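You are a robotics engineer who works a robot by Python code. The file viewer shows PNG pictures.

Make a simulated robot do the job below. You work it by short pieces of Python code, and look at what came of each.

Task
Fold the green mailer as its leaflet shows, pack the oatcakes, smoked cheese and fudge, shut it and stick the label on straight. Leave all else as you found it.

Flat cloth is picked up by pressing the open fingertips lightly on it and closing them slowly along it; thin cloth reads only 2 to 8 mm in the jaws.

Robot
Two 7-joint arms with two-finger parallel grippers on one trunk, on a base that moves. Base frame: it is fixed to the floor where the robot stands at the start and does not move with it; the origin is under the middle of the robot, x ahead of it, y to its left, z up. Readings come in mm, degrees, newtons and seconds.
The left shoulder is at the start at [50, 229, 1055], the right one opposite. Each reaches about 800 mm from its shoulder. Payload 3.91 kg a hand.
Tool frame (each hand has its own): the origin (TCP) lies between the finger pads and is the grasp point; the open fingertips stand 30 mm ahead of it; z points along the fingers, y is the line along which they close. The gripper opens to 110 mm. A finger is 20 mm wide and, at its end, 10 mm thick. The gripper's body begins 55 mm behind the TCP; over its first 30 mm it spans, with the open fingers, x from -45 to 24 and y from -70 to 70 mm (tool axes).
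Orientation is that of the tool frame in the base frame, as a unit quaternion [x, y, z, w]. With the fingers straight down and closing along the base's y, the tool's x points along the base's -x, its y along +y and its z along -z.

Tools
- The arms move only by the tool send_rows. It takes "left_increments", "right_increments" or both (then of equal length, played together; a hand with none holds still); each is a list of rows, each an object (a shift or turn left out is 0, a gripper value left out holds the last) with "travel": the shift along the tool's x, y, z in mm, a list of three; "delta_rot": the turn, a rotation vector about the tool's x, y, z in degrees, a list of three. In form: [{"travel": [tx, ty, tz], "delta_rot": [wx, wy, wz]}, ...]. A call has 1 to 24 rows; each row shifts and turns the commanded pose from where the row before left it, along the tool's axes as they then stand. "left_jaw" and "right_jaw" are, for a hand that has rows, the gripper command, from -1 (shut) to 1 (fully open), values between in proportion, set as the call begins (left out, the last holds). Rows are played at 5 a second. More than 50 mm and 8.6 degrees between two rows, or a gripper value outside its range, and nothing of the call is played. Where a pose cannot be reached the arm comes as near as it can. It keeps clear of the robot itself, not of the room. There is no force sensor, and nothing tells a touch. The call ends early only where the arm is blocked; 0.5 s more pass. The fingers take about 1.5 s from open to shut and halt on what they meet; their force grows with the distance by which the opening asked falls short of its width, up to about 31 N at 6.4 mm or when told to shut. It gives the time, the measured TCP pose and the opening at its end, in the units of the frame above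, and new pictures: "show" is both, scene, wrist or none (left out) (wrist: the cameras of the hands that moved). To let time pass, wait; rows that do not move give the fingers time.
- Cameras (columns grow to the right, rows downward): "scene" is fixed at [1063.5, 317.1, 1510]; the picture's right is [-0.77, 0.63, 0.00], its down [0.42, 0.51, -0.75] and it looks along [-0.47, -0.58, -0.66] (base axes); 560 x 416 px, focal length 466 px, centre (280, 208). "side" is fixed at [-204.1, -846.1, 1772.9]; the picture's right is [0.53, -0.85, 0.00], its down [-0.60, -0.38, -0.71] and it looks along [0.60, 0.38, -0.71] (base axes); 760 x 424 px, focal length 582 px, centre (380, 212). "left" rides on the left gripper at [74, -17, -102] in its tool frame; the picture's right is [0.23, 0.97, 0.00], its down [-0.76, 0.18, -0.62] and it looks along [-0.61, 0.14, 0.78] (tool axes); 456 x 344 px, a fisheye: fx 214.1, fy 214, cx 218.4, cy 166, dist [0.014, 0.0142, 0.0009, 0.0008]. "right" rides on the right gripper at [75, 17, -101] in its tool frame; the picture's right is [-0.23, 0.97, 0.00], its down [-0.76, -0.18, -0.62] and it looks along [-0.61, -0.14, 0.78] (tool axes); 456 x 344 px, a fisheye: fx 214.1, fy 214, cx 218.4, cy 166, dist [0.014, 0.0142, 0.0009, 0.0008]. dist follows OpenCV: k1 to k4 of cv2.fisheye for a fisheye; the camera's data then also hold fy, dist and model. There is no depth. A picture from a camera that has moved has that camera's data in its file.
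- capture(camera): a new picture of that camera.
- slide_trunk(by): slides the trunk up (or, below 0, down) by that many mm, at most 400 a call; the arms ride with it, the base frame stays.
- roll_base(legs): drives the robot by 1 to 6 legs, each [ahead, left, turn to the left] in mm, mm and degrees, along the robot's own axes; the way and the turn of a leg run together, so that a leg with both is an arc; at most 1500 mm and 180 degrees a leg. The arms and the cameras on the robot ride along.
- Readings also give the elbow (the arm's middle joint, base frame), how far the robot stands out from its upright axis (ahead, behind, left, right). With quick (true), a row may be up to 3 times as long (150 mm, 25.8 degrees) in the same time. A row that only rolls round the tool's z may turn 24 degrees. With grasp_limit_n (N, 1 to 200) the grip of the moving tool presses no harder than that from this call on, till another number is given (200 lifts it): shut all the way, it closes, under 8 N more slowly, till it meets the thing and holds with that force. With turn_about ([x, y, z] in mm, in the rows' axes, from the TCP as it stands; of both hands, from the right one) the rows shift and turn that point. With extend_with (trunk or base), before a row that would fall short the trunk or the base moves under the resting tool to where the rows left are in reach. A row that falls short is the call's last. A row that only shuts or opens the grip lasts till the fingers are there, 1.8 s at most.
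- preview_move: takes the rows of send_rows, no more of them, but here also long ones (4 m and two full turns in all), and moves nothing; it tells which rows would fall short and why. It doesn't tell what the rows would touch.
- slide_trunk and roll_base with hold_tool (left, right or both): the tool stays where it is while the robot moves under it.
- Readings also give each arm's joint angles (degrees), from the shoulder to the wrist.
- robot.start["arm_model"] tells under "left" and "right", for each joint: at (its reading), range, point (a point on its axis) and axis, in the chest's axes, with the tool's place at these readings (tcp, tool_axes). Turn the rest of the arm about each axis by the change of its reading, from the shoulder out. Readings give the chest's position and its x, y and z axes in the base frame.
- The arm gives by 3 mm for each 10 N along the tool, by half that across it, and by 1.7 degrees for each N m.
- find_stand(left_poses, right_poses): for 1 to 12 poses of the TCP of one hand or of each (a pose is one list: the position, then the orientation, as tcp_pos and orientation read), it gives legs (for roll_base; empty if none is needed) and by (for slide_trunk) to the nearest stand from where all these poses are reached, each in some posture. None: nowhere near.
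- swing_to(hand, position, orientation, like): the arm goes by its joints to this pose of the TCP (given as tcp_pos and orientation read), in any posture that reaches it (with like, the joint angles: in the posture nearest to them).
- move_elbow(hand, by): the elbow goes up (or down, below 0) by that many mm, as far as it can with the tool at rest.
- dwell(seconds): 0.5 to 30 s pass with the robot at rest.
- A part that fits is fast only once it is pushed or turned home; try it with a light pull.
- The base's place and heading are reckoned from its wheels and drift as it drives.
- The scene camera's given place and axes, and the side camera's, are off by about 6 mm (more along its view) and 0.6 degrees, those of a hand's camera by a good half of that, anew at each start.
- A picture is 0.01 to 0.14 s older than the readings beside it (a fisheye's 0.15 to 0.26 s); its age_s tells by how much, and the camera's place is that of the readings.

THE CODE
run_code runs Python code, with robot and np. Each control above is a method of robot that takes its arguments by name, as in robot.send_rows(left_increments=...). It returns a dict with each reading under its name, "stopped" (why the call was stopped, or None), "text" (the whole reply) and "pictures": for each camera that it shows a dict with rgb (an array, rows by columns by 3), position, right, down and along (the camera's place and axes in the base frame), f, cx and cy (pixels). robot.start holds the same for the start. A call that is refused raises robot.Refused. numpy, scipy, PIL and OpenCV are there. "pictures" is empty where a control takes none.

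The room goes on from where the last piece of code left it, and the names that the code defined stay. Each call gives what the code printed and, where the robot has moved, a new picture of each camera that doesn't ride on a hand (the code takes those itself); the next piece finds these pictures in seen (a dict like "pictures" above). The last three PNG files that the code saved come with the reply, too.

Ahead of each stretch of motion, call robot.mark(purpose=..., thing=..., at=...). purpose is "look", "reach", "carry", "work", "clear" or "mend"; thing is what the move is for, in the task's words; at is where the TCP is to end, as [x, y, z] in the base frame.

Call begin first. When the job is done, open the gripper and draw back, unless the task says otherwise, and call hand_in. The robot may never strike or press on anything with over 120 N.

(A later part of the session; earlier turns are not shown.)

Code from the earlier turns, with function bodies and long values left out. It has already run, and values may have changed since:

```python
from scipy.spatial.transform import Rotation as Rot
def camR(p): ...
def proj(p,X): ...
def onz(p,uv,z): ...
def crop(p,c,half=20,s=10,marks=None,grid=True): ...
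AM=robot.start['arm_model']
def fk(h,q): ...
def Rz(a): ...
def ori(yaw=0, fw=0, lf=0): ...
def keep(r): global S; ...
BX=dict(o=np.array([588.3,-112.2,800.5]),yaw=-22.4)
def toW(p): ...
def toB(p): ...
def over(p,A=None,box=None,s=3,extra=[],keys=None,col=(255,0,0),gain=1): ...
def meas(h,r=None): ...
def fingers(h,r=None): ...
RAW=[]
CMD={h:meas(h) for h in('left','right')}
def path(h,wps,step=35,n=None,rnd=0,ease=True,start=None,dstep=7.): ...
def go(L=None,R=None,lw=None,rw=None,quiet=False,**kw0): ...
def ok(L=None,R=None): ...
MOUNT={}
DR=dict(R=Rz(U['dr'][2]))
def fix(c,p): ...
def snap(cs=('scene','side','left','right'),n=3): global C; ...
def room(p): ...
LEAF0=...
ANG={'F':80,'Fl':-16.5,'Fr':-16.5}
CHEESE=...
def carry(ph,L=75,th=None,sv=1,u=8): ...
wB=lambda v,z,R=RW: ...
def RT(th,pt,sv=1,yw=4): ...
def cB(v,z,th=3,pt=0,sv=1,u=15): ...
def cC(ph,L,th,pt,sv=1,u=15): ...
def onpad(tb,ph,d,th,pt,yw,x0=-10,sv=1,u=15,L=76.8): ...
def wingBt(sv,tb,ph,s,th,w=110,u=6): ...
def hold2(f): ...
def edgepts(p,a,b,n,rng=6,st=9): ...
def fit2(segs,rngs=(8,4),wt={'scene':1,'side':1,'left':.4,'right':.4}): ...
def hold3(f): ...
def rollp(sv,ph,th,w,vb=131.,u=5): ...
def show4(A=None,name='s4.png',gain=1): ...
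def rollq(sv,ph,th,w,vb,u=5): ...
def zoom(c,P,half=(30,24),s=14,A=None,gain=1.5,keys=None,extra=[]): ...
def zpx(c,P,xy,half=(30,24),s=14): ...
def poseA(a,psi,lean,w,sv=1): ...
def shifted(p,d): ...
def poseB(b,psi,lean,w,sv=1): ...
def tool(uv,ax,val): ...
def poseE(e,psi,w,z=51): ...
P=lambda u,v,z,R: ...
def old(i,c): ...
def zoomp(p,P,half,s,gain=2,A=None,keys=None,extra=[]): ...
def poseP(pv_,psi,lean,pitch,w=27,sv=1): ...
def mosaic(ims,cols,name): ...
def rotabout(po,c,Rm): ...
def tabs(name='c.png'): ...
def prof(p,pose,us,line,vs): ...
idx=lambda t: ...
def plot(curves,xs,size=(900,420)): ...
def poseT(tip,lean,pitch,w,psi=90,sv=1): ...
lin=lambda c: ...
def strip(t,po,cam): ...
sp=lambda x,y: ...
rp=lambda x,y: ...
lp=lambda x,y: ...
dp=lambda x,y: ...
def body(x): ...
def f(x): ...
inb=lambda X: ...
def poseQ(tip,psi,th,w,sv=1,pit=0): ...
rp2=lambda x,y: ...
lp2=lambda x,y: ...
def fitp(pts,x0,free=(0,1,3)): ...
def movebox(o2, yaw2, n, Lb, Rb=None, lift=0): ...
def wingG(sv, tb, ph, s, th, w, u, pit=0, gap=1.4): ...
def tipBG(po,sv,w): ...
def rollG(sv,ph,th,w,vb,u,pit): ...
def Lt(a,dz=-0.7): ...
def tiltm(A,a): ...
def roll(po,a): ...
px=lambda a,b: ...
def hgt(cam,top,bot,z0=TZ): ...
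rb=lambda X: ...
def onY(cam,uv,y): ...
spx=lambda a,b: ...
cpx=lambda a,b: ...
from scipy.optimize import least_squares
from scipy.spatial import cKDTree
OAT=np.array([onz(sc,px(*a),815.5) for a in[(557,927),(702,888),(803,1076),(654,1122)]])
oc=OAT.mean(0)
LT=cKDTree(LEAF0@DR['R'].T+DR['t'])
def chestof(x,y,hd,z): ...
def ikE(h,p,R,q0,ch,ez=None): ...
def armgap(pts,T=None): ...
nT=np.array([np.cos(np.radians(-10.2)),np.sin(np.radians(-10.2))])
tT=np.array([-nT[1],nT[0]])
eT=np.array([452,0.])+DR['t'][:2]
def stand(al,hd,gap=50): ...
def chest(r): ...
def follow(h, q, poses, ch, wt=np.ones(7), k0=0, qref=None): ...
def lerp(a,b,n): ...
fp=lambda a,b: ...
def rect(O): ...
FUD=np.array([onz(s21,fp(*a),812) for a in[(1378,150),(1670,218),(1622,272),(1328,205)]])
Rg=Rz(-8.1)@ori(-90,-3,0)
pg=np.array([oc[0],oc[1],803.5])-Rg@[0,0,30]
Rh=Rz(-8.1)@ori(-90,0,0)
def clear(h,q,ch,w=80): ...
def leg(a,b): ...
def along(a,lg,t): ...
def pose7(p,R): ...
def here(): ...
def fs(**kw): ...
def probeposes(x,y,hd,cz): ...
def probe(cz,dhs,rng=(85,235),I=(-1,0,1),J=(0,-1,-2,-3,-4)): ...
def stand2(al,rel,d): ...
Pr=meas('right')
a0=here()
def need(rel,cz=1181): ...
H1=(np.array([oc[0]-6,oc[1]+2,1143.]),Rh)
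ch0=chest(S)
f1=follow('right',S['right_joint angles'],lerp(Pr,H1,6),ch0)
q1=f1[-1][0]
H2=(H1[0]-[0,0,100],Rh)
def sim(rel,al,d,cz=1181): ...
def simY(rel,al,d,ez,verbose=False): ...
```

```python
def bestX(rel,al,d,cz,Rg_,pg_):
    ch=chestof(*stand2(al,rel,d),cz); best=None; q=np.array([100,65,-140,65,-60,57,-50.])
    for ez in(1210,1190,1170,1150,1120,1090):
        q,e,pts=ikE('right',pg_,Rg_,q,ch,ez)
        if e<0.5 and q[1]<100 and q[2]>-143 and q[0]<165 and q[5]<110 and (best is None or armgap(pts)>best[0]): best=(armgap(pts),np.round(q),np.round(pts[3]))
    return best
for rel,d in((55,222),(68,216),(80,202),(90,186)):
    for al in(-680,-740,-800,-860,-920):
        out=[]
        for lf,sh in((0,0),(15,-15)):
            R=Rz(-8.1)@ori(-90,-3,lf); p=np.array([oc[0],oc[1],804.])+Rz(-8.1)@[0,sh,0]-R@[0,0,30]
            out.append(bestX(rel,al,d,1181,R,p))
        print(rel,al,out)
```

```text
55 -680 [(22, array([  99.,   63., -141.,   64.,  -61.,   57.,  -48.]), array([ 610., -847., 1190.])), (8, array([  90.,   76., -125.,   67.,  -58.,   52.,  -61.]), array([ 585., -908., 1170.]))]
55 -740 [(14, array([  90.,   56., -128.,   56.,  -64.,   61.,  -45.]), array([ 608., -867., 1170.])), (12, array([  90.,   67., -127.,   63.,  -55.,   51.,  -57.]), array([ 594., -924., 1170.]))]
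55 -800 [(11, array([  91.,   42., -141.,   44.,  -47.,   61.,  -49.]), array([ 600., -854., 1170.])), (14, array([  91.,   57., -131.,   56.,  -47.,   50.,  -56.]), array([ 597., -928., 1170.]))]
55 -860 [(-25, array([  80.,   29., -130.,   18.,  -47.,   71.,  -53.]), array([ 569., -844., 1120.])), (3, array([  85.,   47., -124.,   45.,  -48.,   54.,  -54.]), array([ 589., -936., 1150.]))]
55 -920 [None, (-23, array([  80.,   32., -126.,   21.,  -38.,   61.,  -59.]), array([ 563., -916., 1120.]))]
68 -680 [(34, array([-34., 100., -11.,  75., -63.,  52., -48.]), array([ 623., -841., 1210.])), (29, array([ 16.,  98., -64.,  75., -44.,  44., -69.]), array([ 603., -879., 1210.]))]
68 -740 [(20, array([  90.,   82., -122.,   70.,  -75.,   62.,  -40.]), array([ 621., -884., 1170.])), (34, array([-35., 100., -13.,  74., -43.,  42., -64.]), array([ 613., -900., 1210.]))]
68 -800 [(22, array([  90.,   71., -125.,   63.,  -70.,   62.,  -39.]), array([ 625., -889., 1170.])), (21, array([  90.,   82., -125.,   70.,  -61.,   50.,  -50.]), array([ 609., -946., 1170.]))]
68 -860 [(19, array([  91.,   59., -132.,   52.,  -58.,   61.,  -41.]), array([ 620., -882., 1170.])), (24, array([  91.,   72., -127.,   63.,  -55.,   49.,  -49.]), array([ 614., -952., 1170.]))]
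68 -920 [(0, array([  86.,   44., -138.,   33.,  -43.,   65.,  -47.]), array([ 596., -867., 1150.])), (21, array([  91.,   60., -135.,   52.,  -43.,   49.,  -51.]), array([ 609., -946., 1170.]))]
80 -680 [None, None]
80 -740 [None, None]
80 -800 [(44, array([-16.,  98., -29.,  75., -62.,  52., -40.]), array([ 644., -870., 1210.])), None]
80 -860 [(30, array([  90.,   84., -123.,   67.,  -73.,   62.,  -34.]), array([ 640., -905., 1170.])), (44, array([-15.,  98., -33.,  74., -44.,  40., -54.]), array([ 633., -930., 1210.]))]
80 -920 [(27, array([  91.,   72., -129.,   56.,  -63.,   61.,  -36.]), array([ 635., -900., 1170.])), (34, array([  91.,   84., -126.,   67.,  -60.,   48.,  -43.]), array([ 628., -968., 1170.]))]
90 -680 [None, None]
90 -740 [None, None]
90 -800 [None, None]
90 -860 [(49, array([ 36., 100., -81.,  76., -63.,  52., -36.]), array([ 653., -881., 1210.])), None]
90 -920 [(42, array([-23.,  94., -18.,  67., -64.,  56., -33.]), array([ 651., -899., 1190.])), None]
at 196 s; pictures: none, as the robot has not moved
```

```python
Rg=Rz(-8.1)@ori(-90,-3.5,0); pg=np.array([oc[0],oc[1],804.])-Rg@[0,0,30]
HV_=(np.array([oc[0]-12,oc[1]+2,1138.]),Rz(-8.1)@ori(-90,4,0))
def ikQ(h,p,R,q0,ch,j,val):
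    Ac,pc=ch; m=AM[h]; lo,hi=m['rg'][:,0]+1,m['rg'][:,1]-1
    def f(q):
        pp,RR,pts,_=fk(h,q); return np.r_[(Ac@pp+pc-p),np.degrees(Rot.from_matrix(R@(Ac@RR).T).as_rotvec())*3,0.1*(q[j]-val)]
    s=least_squares(f,np.clip(q0,lo+1e-3,hi-1e-3),bounds=(lo,hi)); return s.x,np.linalg.norm(s.fun[:6]),fk(h,s.x)[2]@Ac.T+pc
def simX(rel,al,d,verbose=False):
    x1=stand2(al,rel,d); ch=chestof(*x1,1181)
    qh,e,pts=ikQ('right',*HV_,np.array([145,72,-139,80,-78,95,-38.]),ch,2,-139)
    fd=follow('right',qh,lerp(HV_,(pg,Rg),14),ch); qb,_,pb=ikQ('right',pg,Rg,fd[-1][0],ch,2,-146)
    print(rel,al,d,'hover',np.round(qh),np.round(pts[3]),'down',np.round(fd[-1][0]),round(fd[-1][1][3][2]),armgap(fd[-1][1]),'best',armgap(pb))
    if verbose:
        for t in np.linspace(0,1,6): print('  swing',clear('right',np.array(S['right_joint angles'])*(1-t)+qh*t,chest(S),84))
        lg=leg(a0,x1)
        for t in np.linspace(0,1,9):
            x=along(a0,lg,t); print('  drive',np.round(x),round(-(x[:2]-eT)@nT-need(x[2]+10.2)),clear('right',qh,chestof(*x,1181),84),clear('left',S['left_joint angles'],chestof(*x,1181))[:4])
        print([armgap(f[1]) for f in fd])
    return x1,qh
for rel,d in((52,220),(58,220),(64,218),(70,214)):
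    for al in(-660,-700,-740,-780): simX(rel,al,d)
x1,qh=simX(62,-720,218,True)
```

```text
52 -660 220 hover [ 146.   68. -139.   77.  -76.   96.  -38.] [ 562. -905. 1279.] down [  98.   61. -140.   63.  -60.   57.  -50.] 1189 21 best 24
52 -700 220 hover [ 141.   61. -139.   73.  -71.   92.  -37.] [ 565. -912. 1298.] down [  95.   55. -138.   59.  -58.   59.  -49.] 1183 20 best 23
52 -740 220 hover [ 136.   54. -139.   68.  -67.   89.  -36.] [ 566. -914. 1311.] down [  92.   49. -136.   52.  -55.   60.  -48.] 1175 15 best 20
52 -780 220 hover [ 132.   46. -139.   62.  -62.   87.  -37.] [ 564. -913. 1318.] down [  89.   42. -134.   44.  -52.   63.  -49.] 1163 7 best 12
58 -660 220 hover [ 156.   80. -139.   82.  -86.  105.  -37.] [ 576. -905. 1235.] down [ 105.   71. -146.   68.  -63.   57.  -49.] 1193 25 best 25
58 -700 220 hover [ 149.   73. -139.   79.  -80.   99.  -35.] [ 578. -918. 1263.] down [ 101.   65. -143.   65.  -60.   57.  -47.] 1192 26 best 27
58 -740 220 hover [ 143.   65. -139.   74.  -75.   95.  -33.] [ 579. -924. 1286.] down [  97.   59. -139.   60.  -59.   58.  -46.] 1185 24 best 27
58 -780 220 hover [ 138.   58. -139.   69.  -70.   91.  -33.] [ 578. -926. 1302.] down [  93.   53. -136.   53.  -56.   60.  -46.] 1176 19 best 23
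64 -660 218 hover [ 98.  93. -70.  86. -96. 114. -37.] [ 587. -894. 1188.] down [  74.   87. -104.   73.  -78.   64.  -46.] 1166 11 best 19
64 -700 218 hover [ 161.   86. -139.   83.  -92.  111.  -34.] [ 594. -910. 1211.] down [ 108.   77. -147.   70.  -67.   57.  -45.] 1190 27 best 27
64 -740 218 hover [ 153.   78. -139.   80.  -85.  103.  -31.] [ 593. -926. 1245.] down [ 104.   70. -146.   66.  -61.   56.  -44.] 1193 30 best 30
64 -780 218 hover [ 147.   70. -139.   75.  -79.   98.  -30.] [ 593. -934. 1272.] down [  98.   64. -141.   61.  -58.   58.  -43.] 1187 28 best 30
70 -660 214 hover [ 88. 104. -62.  89. -94. 114. -38.] [ 585. -890. 1192.] down [  76.   96. -109.   76.  -77.   61.  -46.] 1178 18 best -11
70 -700 214 hover [ 87.  98. -61.  87. -95. 114. -34.] [ 597. -904. 1192.] down [  69.   91. -100.   75.  -77.   62.  -43.] 1173 19 best 16
70 -740 214 hover [ 169.   89. -143.   82.  -96.  114.  -32.] [ 612. -906. 1196.] down [ 111.   83. -147.   71.  -71.   59.  -41.] 1183 28 best 27
70 -780 214 hover [ 158.   83. -139.   80.  -90.  108.  -29.] [ 609. -931. 1224.] down [ 106.   75. -147.   67.  -64.   57.  -41.] 1190 33 best 32
62 -720 218 hover [ 153.   77. -139.   80.  -84.  103.  -32.] [ 589. -923. 1246.] down [ 104.   69. -146.   67.  -62.   56.  -45.] 1193 29 best 29
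  swing (array([ 704., -675., 1145.]), 'box', 387, 457, 'leaf', 58, 212)
  swing (array([ 701., -711., 1171.]), 'box', 425, 473, 'leaf', 80, 238)
  swing (array([ 693., -746., 1194.]), 'box', 461, 473, 'leaf', 101, 260)
  swing (array([ 680., -780., 1213.]), 'box', 494, 473, 'leaf', 119, 279)
  swing (array([ 663., -811., 1228.]), 'box', 524, 473, 'leaf', 135, 294)
  swing (array([ 644., -839., 1239.]), 'box', 551, 473, 'leaf', 147, 305)
  drive [ 191. -313.    6.] 29 (array([ 641., -838., 1138.]), 'box', 522, 430, 'leaf', 54, 204) (array([ 508., -109.,  975.]), 'box', 65, 132)
  drive [ 165. -353.   12.] 34 (array([ 666., -830., 1138.]), 'box', 517, 450, 'leaf', 46, 204) (array([ 460., -119.,  975.]), 'box', 65, 174)
  drive [ 144. -396.   17.] 36 (array([ 690., -820., 1138.]), 'box', 510, 469, 'leaf', 43, 203) (array([ 414., -133.,  975.]), 'box', 67, 214)
  drive [ 127. -440.   23.] 36 (array([ 713., -807., 1138.]), 'box', 502, 487, 'leaf', 43, 194) (array([ 369., -151.,  975.]), 'box', 87, 242)
  drive [ 114. -486.   29.] 34 (array([ 734., -793., 1138.]), 'box', 493, 504, 'leaf', 47, 186) (array([ 327., -174.,  975.]), 'box', 120, 258)
  drive [ 107. -532.   35.] 28 (array([ 754., -776., 1138.]), 'box', 483, 519, 'leaf', 55, 177) (array([ 287., -201.,  975.]), 'box', 158, 280)
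  drive [ 104. -580.   40.] 20 (array([ 772., -757., 1138.]), 'box', 468, 523, 'leaf', 65, 162) (array([ 249., -232.,  975.]), 'box', 198, 306)
  drive [ 105. -627.   46.] 10 (array([ 788., -737., 1138.]), 'box', 452, 511, 'leaf', 75, 147) (array([ 216., -267.,  975.]), 'box', 239, 335)
  drive [ 112. -674.   52.] -3 (array([ 802., -715., 1138.]), 'box', 436, 498, 'leaf', 82, 135) (array([ 185., -304.,  975.]), 'box', 280, 366)
[128, 122, 117, 113, 108, 100, 92, 84, 74, 65, 56, 48, 38, 29]
at 196 s; pictures: none, as the robot has not moved
```

```python
x1,qh=simX(62,-720,221)
ch1=chestof(*x1,1181); loc=(ch1[0].T@(HV_[0]-ch1[1]),ch1[0].T@HV_[1])
Ac,pc=chest(S); pw=Ac@loc[0]+pc; Rw=Ac@loc[1]
robot.mark(purpose='reach',thing='oatcakes',at=[round(float(a),1) for a in pg])
keep(robot.swing_to(hand='right',position=[float(a) for a in pw],orientation=pose7(pw,Rw)[3:],like=[float(a) for a in qh]))
print(S['right_tcp_pos'],S['right_joint angles'],S['right_elbow'],S['stopped'])
assert not S['stopped'] and S['right_tcp_pos'][2]>1230
keep(robot.slide_trunk(by=-100)); print(S['right_tcp_pos'],S['left_tcp_pos'],S['chest position'],S['stopped'])
assert not S['stopped'] and S['right_tcp_pos'][2]>1128
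lg=leg(here(),x1); print(lg)
keep(robot.roll_base(legs=[lg])); CMD['left']=meas('left'); CMD['right']=meas('right'); print(S['text'][:1100])
snap(n=5)
LE=np.array([room(p) for p in[(582,-427,801),(727,-459,1062),(634,-865,1062),(490,-833,801),(582,-427,801)]])
ex=[np.vstack([OAT,OAT[:1]]),LE]+[np.vstack([f,f[:1]]) for h in('left','right') for f in fingers(h)]
mosaic([over(C['scene'],ANG,None,1.63,extra=ex),over(C['side'],ANG,(100,0,660,416),1.63,extra=ex),over(C['left'],ANG,None,2,extra=ex),over(C['right'],ANG,None,2,extra=ex)],2,'s4.png')
```

```text
62 -720 221 hover [ 153.   77. -139.   79.  -84.  103.  -33.] [ 586. -921. 1247.] down [ 103.   69. -145.   66.  -61.   57.  -46.] 1193 28 best 28
[647.1, -840.1, 1239.1] [148.5, 77.5, -133.4, 78.7, -85.3, 103.7, -33.2] [347.6, -830.3, 1344.4] None
[646.0, -841.4, 1140.3] [508.9, -109.5, 976.4] [192.6, -313.9, 1183.7] None
[-252.30239881850554, -283.51910071046274, 45.94004058529051]
time: 202.7
left_tcp_pos: [193.7, -303.5, 975.9]
left_orientation: [-0.657, 0.754, -0.002, 0.0]
left_gripper_width: 78.7
left_joint angles: [75.6, 51.3, -78.3, 130.3, -96.5, 95.9, -71.5]
left_elbow: [-85.2, -188.3, 1136.2]
right_tcp_pos: [810.7, -718.6, 1139.3]
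right_orientation: [0.758, 0.652, 0.023, 0.025]
right_gripper_width: 84.5
right_joint angles: [148.1, 77.7, -133.3, 78.9, -85.6, 103.5, -33.1]
right_elbow: [592.9, -923.6, 1242.7]
trunk travel left (down, up): [-404.0, 99.0]
robot x, y, heading: [116.3, -674.8, 51.4]
stands out: [491.0, 295.0, 522.0, 628.0]
chest position: [116.3, -673.1, 1185.6]
chest axes: [[0.6244, 0.7811, -0.0001], [-0.7811, 0.6244, -0.0004], [-0.0003, 0.0003, 1.0]]
at 203 s; pictures: scene, side, s4.png
```

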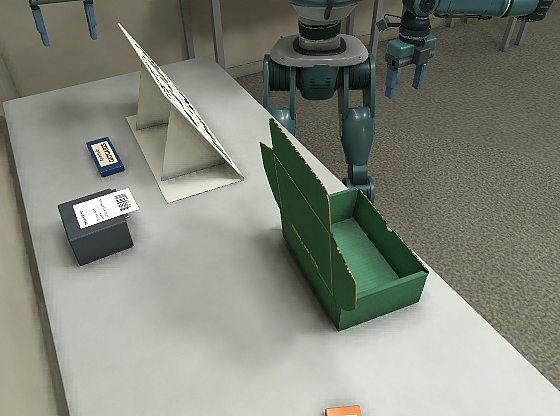

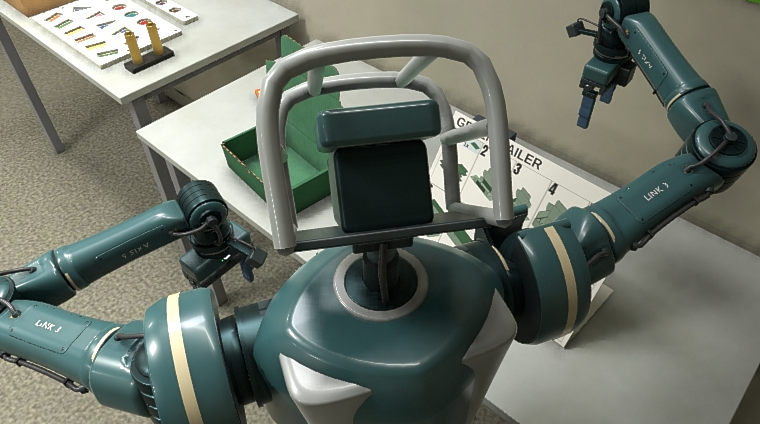

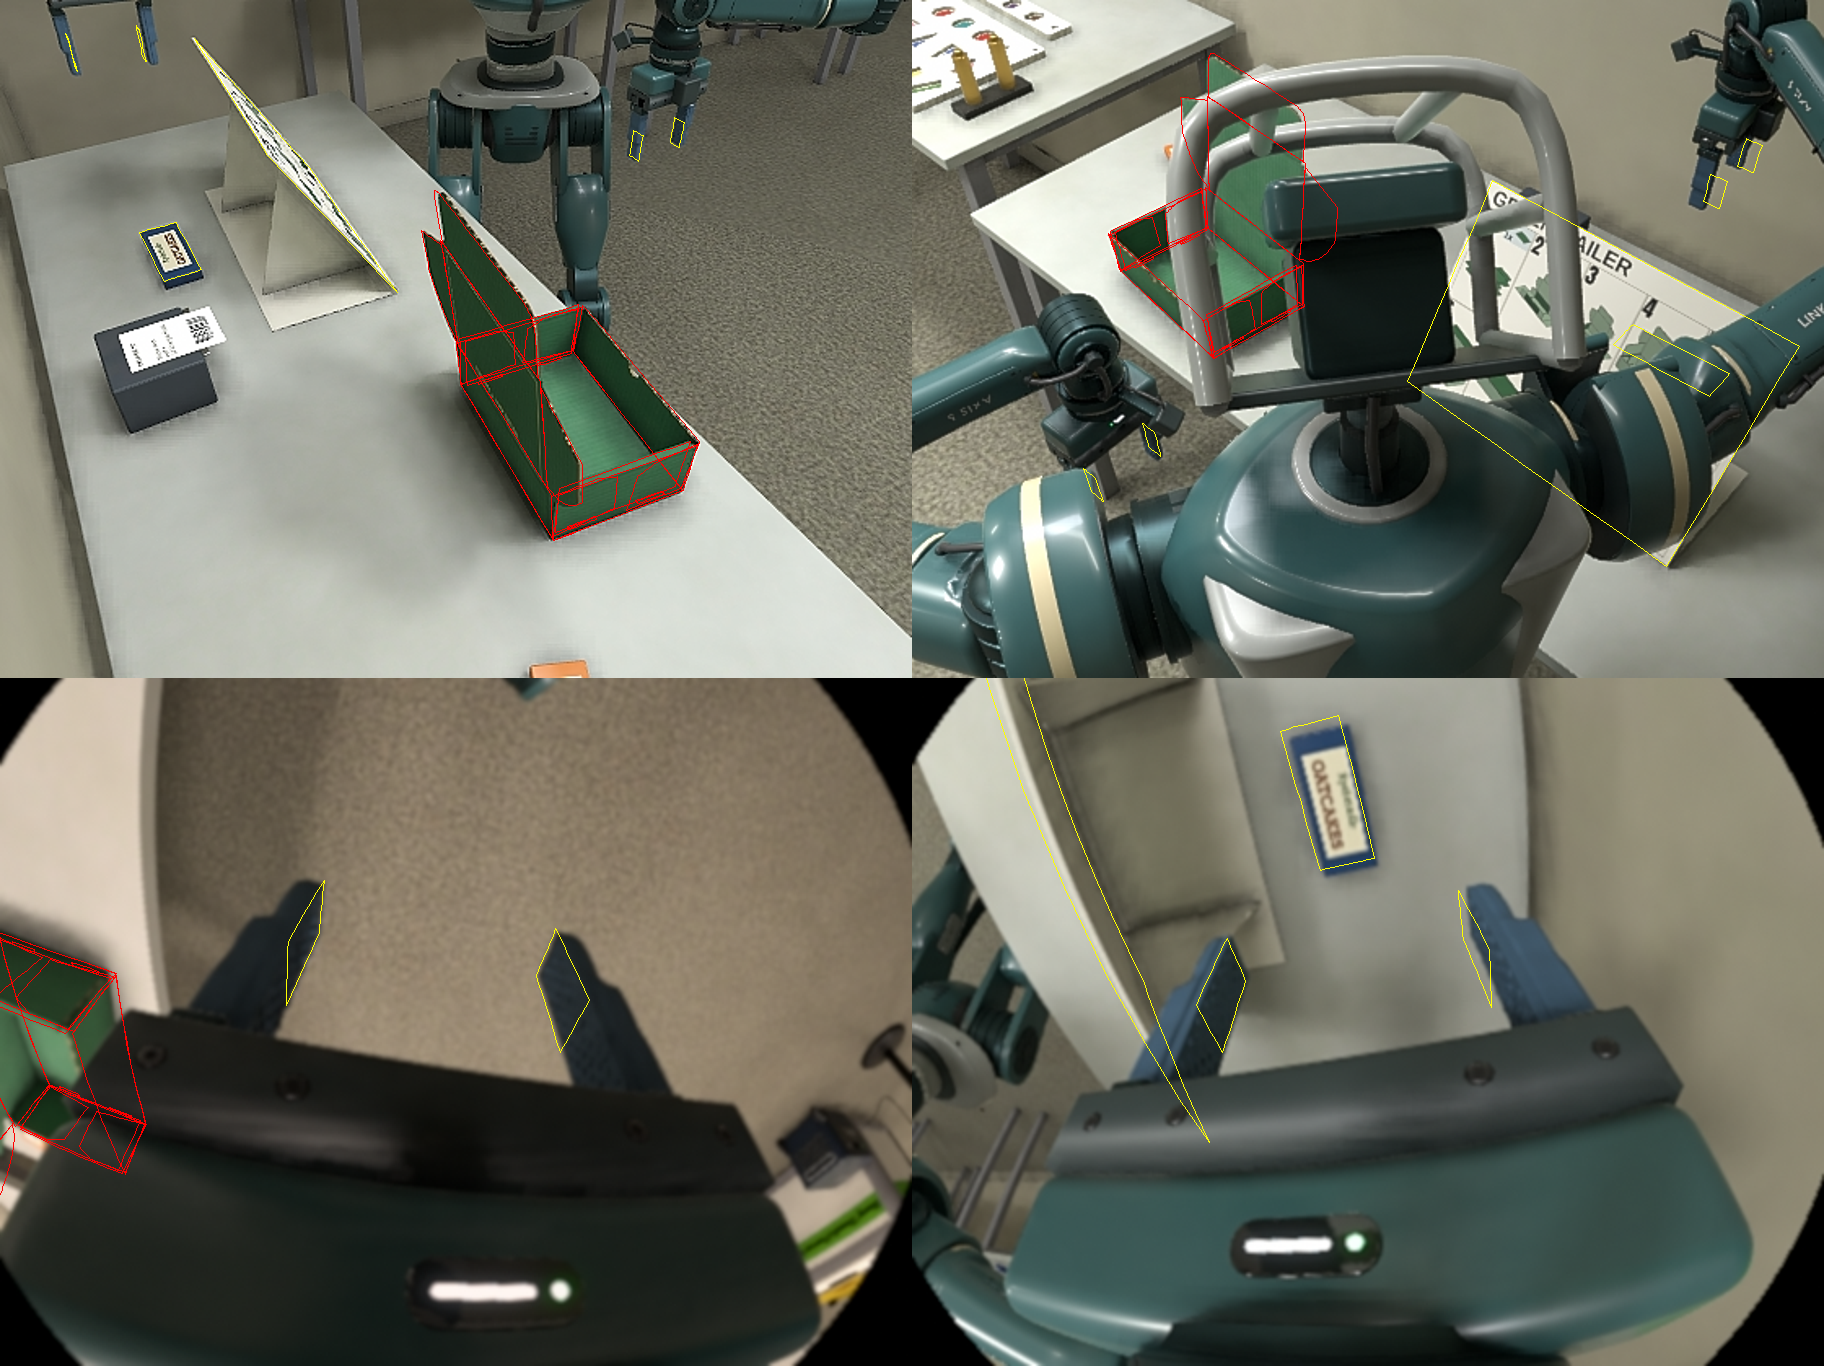

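```python
r=robot.capture(camera='right'); print(r.keys()); 
snap(n=8)
unroom=lambda P:(np.asarray(P,float)-DR['t'])@DR['R']
ROOM={'oat':unroom(OAT),'fud':unroom(FUD),'che':unroom(np.array(CHEESE))}
mosaic([crop(C['right'],(205,60),(50,55),8),crop(C['left'],(40,200),(45,80),5),crop(C['right'],(120,120),(100,115),4),crop(C['scene'],(65,30),(40,30),10)],2,'c.png')
```

```text
dict_keys(['stopped', 'text', 'taken', 'pictures'])
at 203 s; pictures: c.png
```

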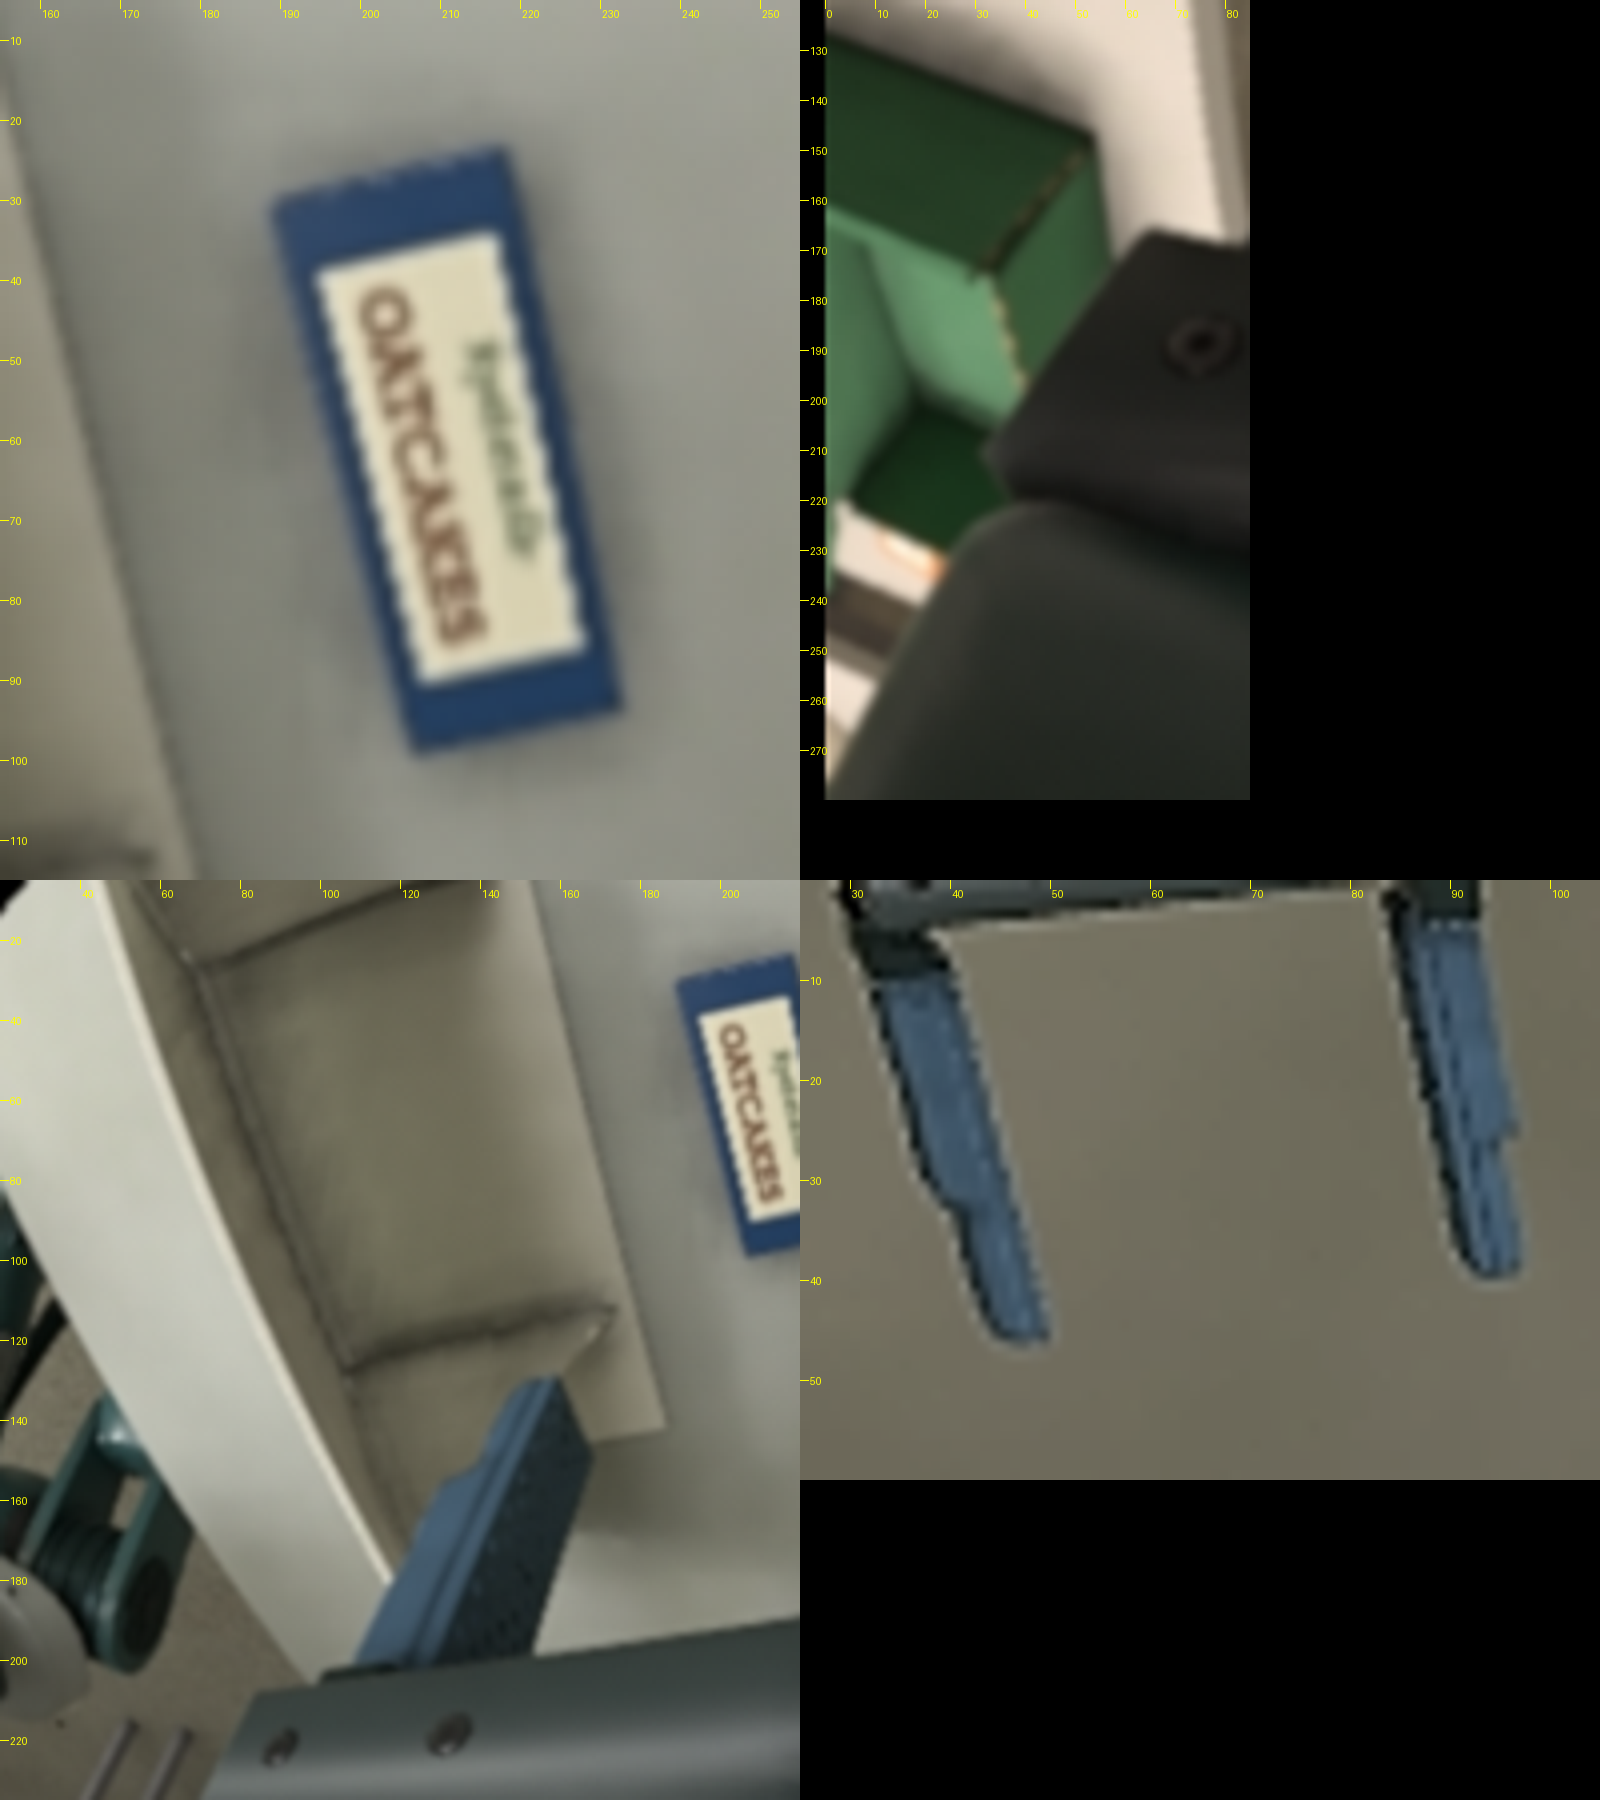

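```python
def tcpcam(h):
    c=RAW[-1][0][h]; R=camR(c).T@MOUNT[h][1]; return c['position']-R@MOUNT[h][0],R
def reg(picks,apply=True):
    c0=np.mean([p[2] for p in picks],0)*[1,1,0]
    def f(x): return np.concatenate([proj(C[c],Rz(x[2])@(np.array(P_)-c0)+c0+[x[0],x[1],0])-uv for c,uv,P_ in picks])
    s=least_squares(f,[0,0,0.],loss='soft_l1'); x=s.x; print('shift',x,'res',s.fun)
    if apply: shiftroom(Rz(x[2]),c0-Rz(x[2])@c0+[x[0],x[1],0],x[2])
def shiftroom(Rm,t,dy):
    global LT,eT,nT,tT,C
    DR['R'],DR['t']=Rm@DR['R'],Rm@DR['t']+t; BX['o']=Rm@BX['o']+t; BX['yaw']+=dy
    LT=cKDTree(LEAF0@DR['R'].T+DR['t']); eT=room((452,0,0))[:2]; nT=(DR['R']@Rz(-10.2))[:2,0]; tT=np.array([-nT[1],nT[0]])
    C={c:fix(c,RAW[-1][0][c]) for c in C}
rm=lambda P:np.asarray(P,float)@DR['R'].T+DR['t']
print(tcpcam('right')[0],meas('right')[0],tcpcam('left')[0],meas('left')[0])
opx=[(233.3,93.8),(206.5,99.6),(189,30),(218.5,23.1)]
reg([('right',opx[i],OAT[i]) for i in range(4)]+[('right',(186.3,142),(688.6,-872,800.5)),('left',(54,146.6),toW((-83,-127.4,-2.8)))])
print(DR,BX); O2=np.array([onz(C['right'],u,815.5) for u in opx]); print(rect(O2),rect(rm(ROOM['oat'])))
def fing2(h):
    p,R=tcpcam(h); w=S[h+'_gripper_width']/2
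    return [np.array([[-10,s*w,-10],[-10,s*w,30],[10,s*w,30],[10,s*w,-10],[-10,s*w,-10]])@R.T+p for s in(-1,1)]
def ovl(name='s4.png',A=None):
    LE=rm([(582,-427,801),(727,-459,1062),(634,-865,1062),(490,-833,801),(582,-427,801)])
    ex=[rm(np.vstack([Q,Q[:1]])) for Q in ROOM.values()]+[LE]+fing2('left')+fing2('right')
    mosaic([over(C['scene'],A,None,1.63,extra=ex),over(C['side'],A,(100,0,660,416),1.63,extra=ex),over(C['left'],A,None,2,extra=ex),over(C['right'],A,None,2,extra=ex)],2,name)
ovl(A=ANG)
oc2,_,_,ya=rect(O2); Rg=Rz(ya-90)@ori(-90,-3.5,0); pg=np.array([oc2[0],oc2[1],804.])-Rg@[0,0,30]
CMD['right']=meas('right')
fd=follow('right',S['right_joint angles'],lerp(meas('right'),(pg,Rg),14),chest(S)); print(pg,[armgap(f[1]) for f in fd],np.round(fd[-1][0]),fd[-1][1][3])
```

```text
[ 813.5 -717.8 1140.2] [ 810.7 -718.6 1139.3] [ 193.6 -302.7  975.5] [ 193.7 -303.5  975.9]
shift [ 4.6 -7.6 -1.4] res [ 0.1  0.4 -0.2 -0.2 -0.5 -0.3 -0.7 -0.1  0.2 -0.8 -1.4 -1.3]
{'R': array([[ 1.,  0.,  0.],
       [-0.,  1.,  0.],
       [ 0.,  0.,  1.]]), 't': array([22.2,  6. ,  0. ])} {'o': array([608.9, -76.2, 802.3]), 'yaw': np.float64(-16.989077097513235)}
(array([ 817.2, -726.7,  815.5]), np.float64(148.7), np.float64(56.9), np.float64(80.2)) (array([ 816.7, -726.5,  815.5]), np.float64(149.5), np.float64(56.9), np.float64(80.5))
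[ 819.  -727.1  833.9] [125, 119, 115, 111, 107, 100, 93, 84, 76, 67, 58, 50, 40, 31] [ 102.   70. -145.   67.  -62.   56.  -44.] [ 624.2 -865.2 1194.9]
at 203 s; pictures: s4.png
```

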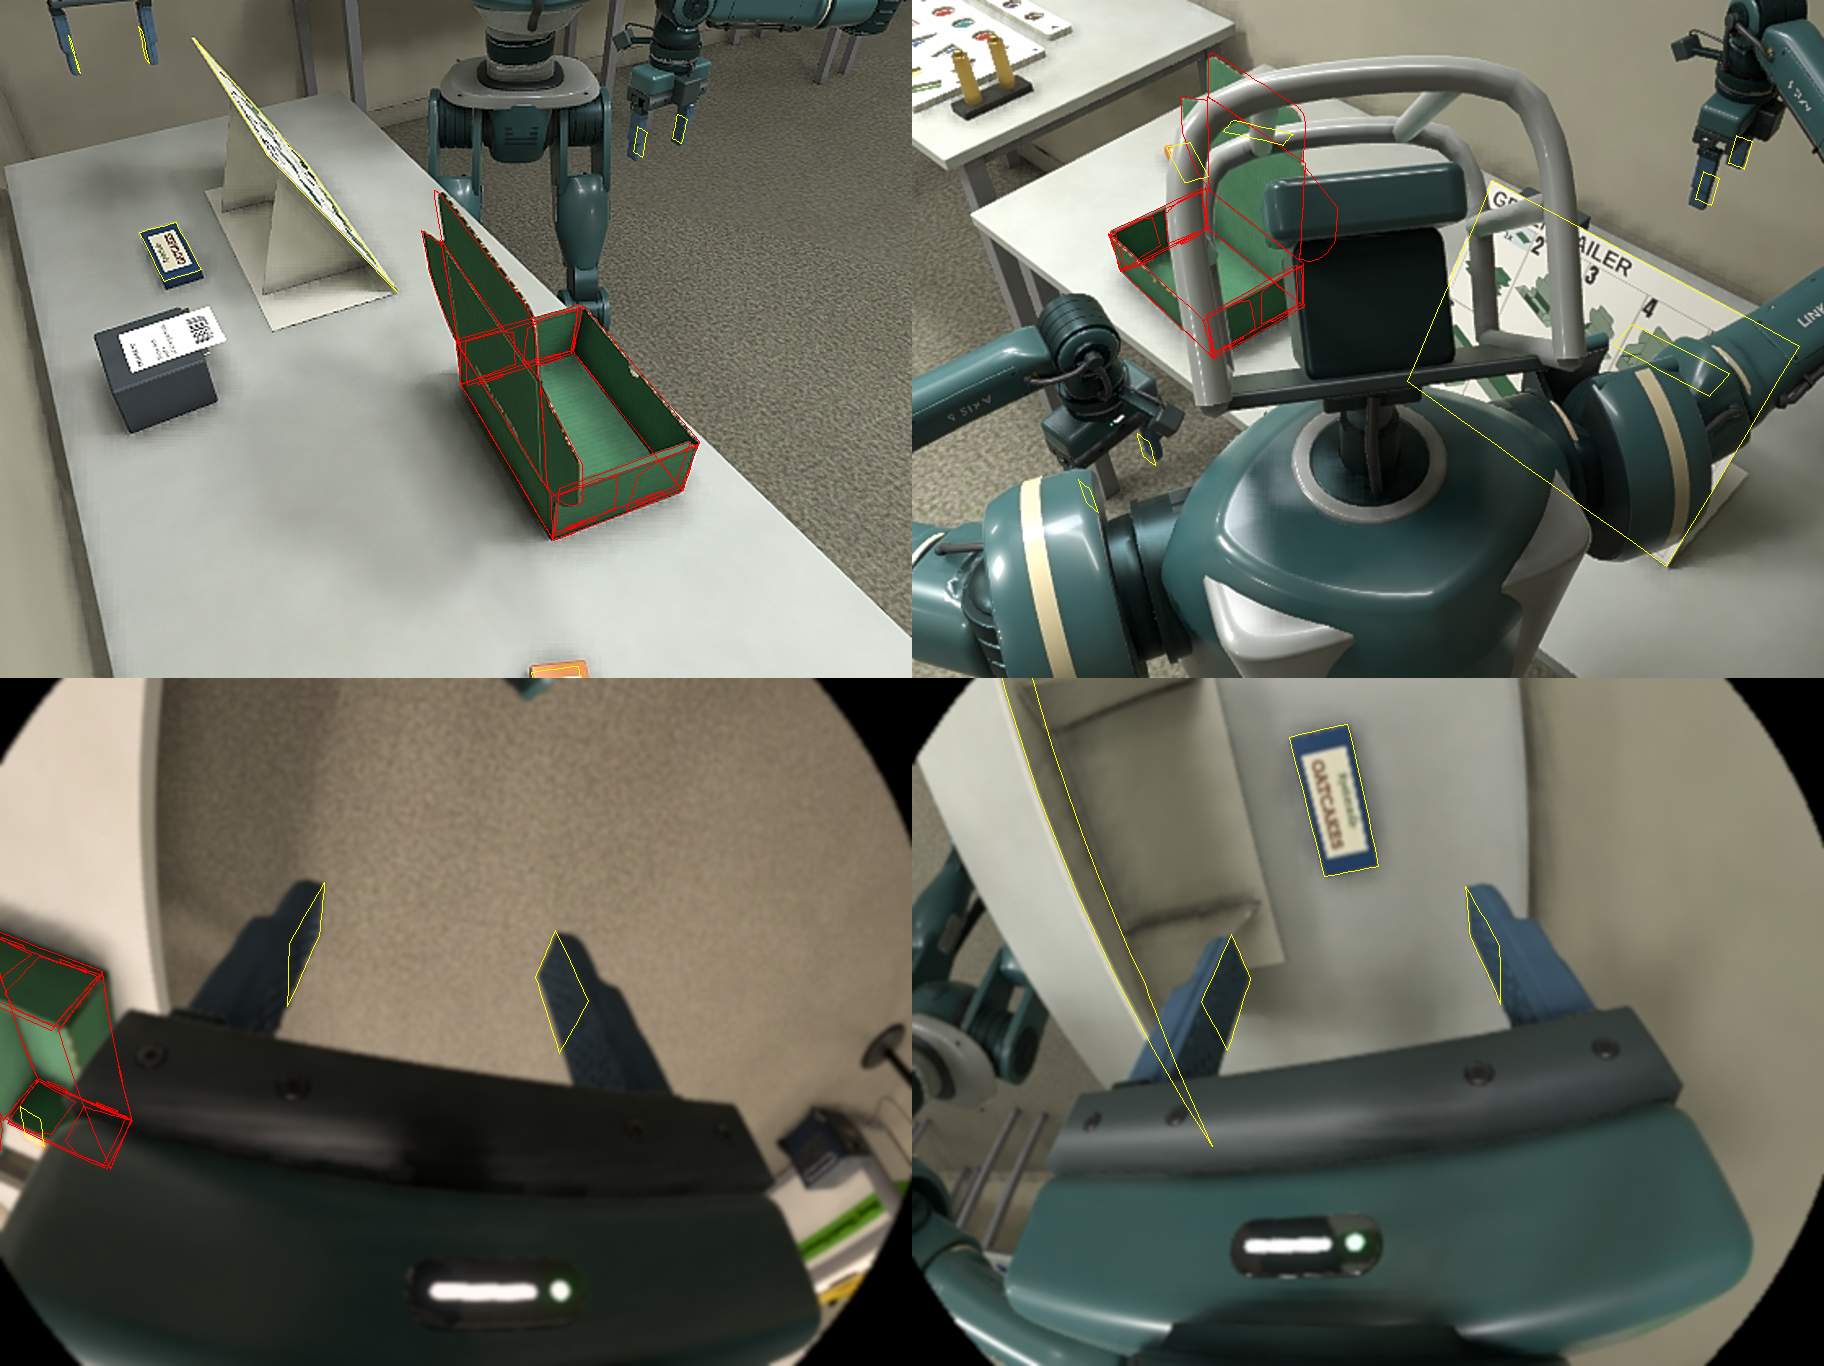

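```python
def Bf(p,R): return toB(np.asarray(p,float)),Rz(-BX['yaw'])@R
mid=(pg+[0,0,75],Rg)
R1=path('right',[Bf(*mid)],step=38); assert ok(None,R1)
robot.mark(purpose='reach',thing='oatcakes',at=[round(float(a),1) for a in pg])
go(None,R1,rw=78,quiet=True)
print(meas('right')[0],meas('right')[0]-CMD['right'][0],S['right_joint angles'],S['right_elbow'],S['chest position'])
fd=follow('right',S['right_joint angles'],lerp(meas('right'),(pg,Rg),5),chest(S)); print([armgap(f[1]) for f in fd],np.round(fd[-1][0]),fd[-1][1][3])
snap(n=5)
LE=rm([(582,-427,801),(727,-459,1062),(634,-865,1062),(490,-833,801),(582,-427,801)])
ex=[rm(np.vstack([ROOM['oat'],ROOM['oat'][:1]])),LE]+fing2('right')
mosaic([over(C['scene'],None,(0,0,260,200),3.5,extra=ex),over(C['side'],None,(480,40,760,260),3.2,extra=ex),over(C['right'],None,None,2,extra=ex),over(C['right'],None,(130,20,300,150),5.3)],2,'c.png')
```

```text
8 rows: every row is in reach
[ 818.7 -728.   906.7] [-0.3 -0.9 -2.2] [103.1, 79.6, -123.0, 73.2, -79.0, 73.8, -38.3] [609.7, -906.9, 1187.1] [117.3, -674.3, 1182.7]
[46, 40, 34, 28, 22] [  92.   74. -126.   67.  -72.   61.  -41.] [ 620.  -882.4 1174.1]
at 205 s; pictures: scene, side, c.png
```

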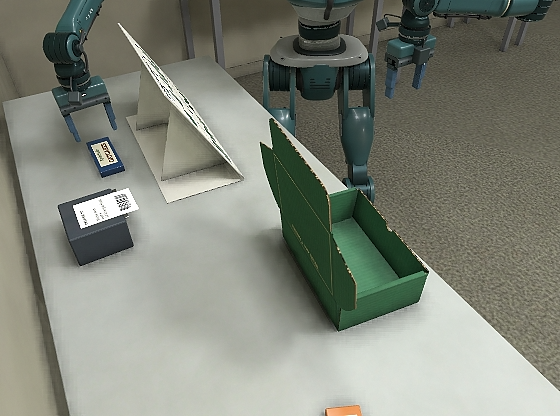

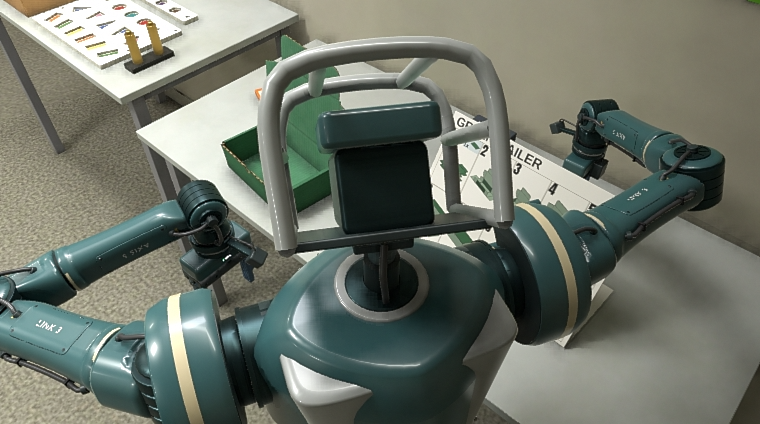

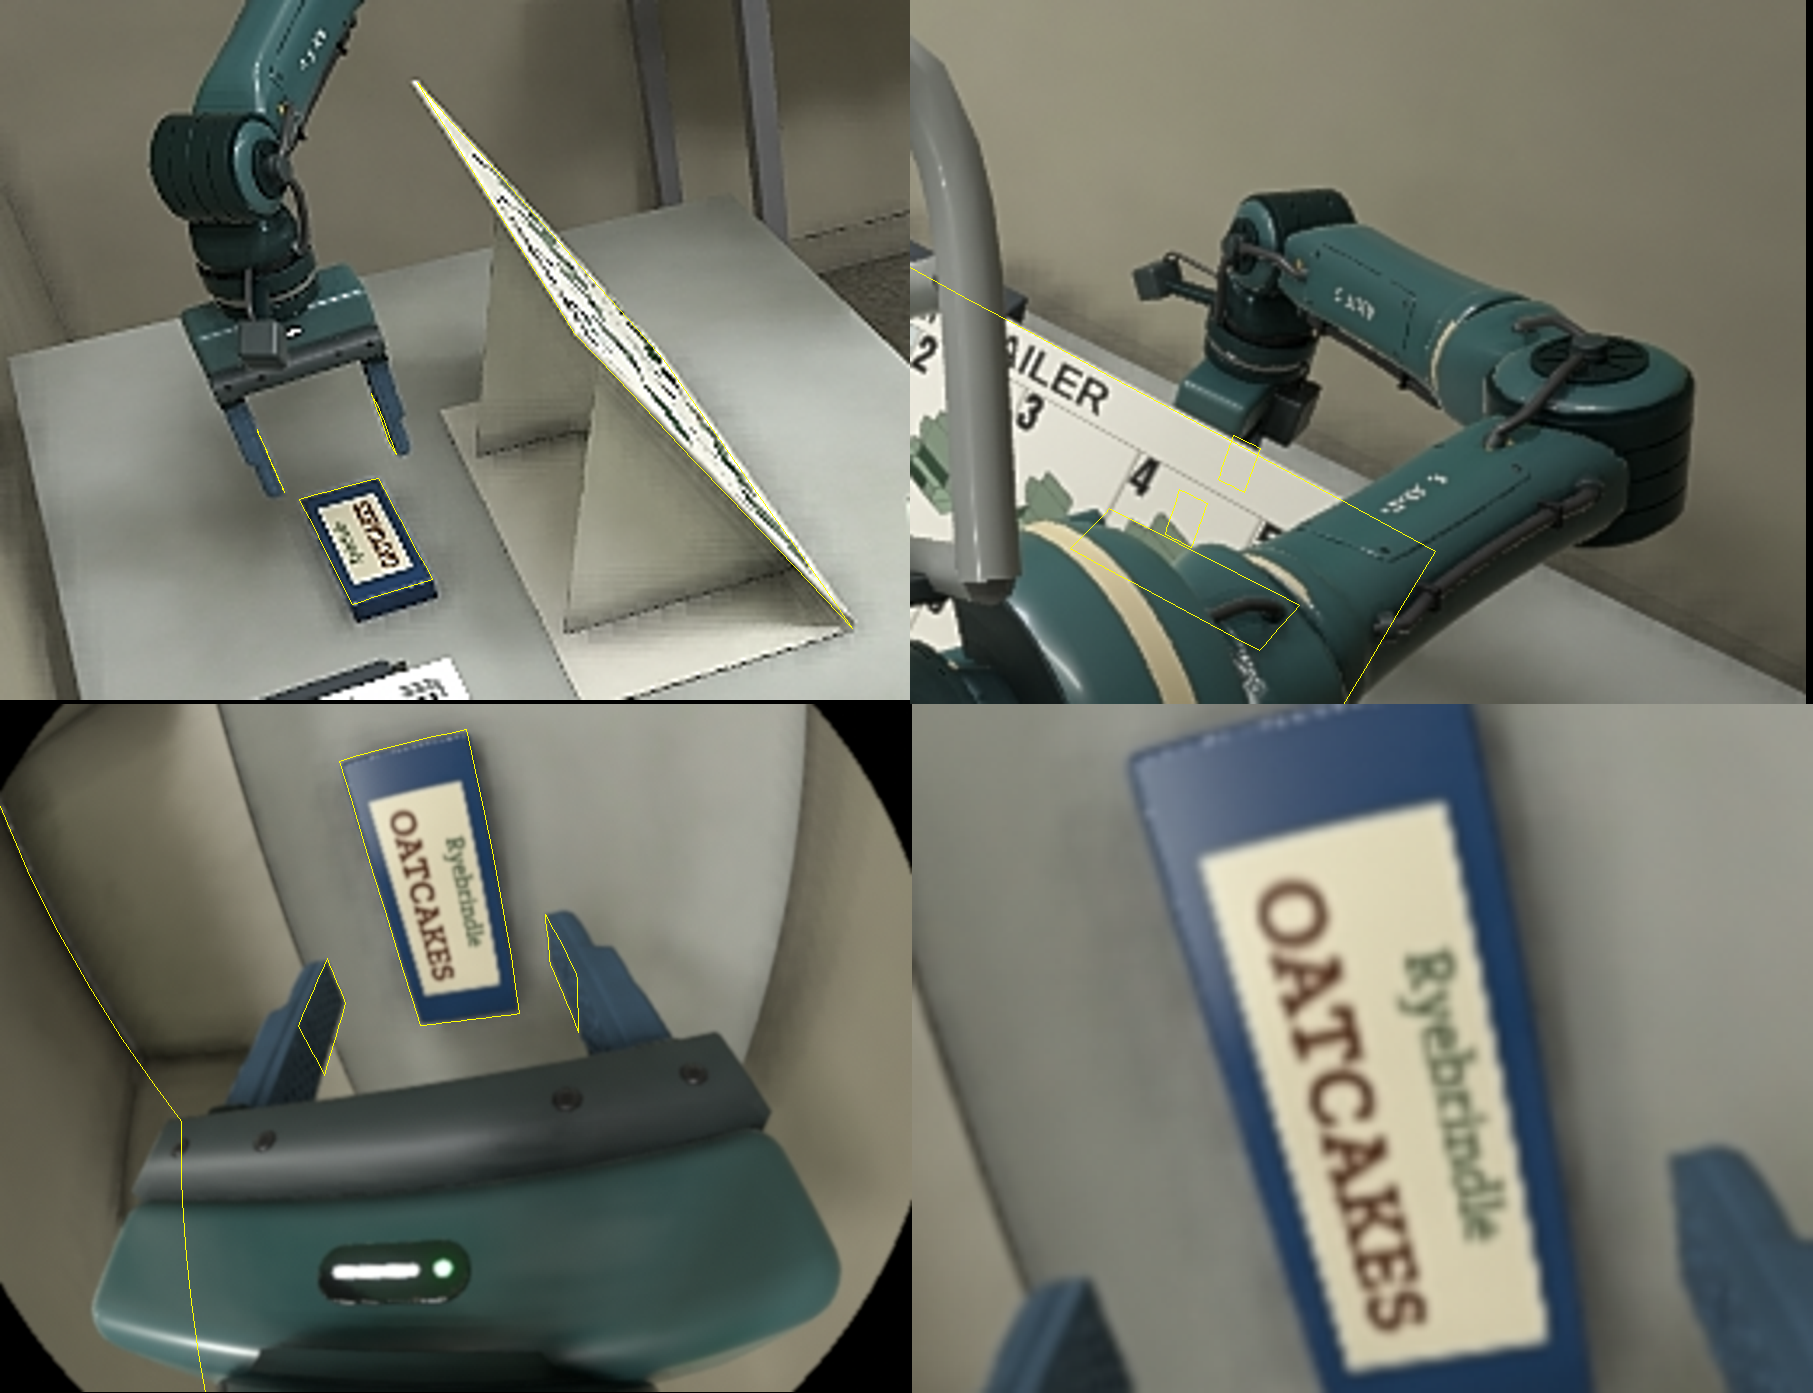

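```python
pg2=pg+[0,0.5,3.5]
R1=path('right',[Bf(pg2,Rg)],n=4); assert ok(None,R1)
go(None,R1,quiet=True)
print(meas('right')[0],meas('right')[0]-CMD['right'][0],S['right_joint angles'],S['right_elbow'],armgap(follow('right',S['right_joint angles'],[meas('right')],chest(S))[0][1]))
snap(('scene','right'),n=4); ex=[rm(np.vstack([ROOM['oat'],ROOM['oat'][:1]])),LE]+fing2('right')
mosaic([over(C['scene'],None,(0,0,260,200),3.5,extra=ex),over(C['right'],None,None,2,extra=ex)],2,'c.png')
```

```text
4 rows: every row is in reach
[ 820.2 -726.2  836.2] [ 1.2  0.4 -1.2] [91.1, 74.3, -124.3, 67.4, -72.8, 62.0, -41.3] [619.2, -881.8, 1173.1] 22
at 206 s; pictures: scene, side, c.png
```

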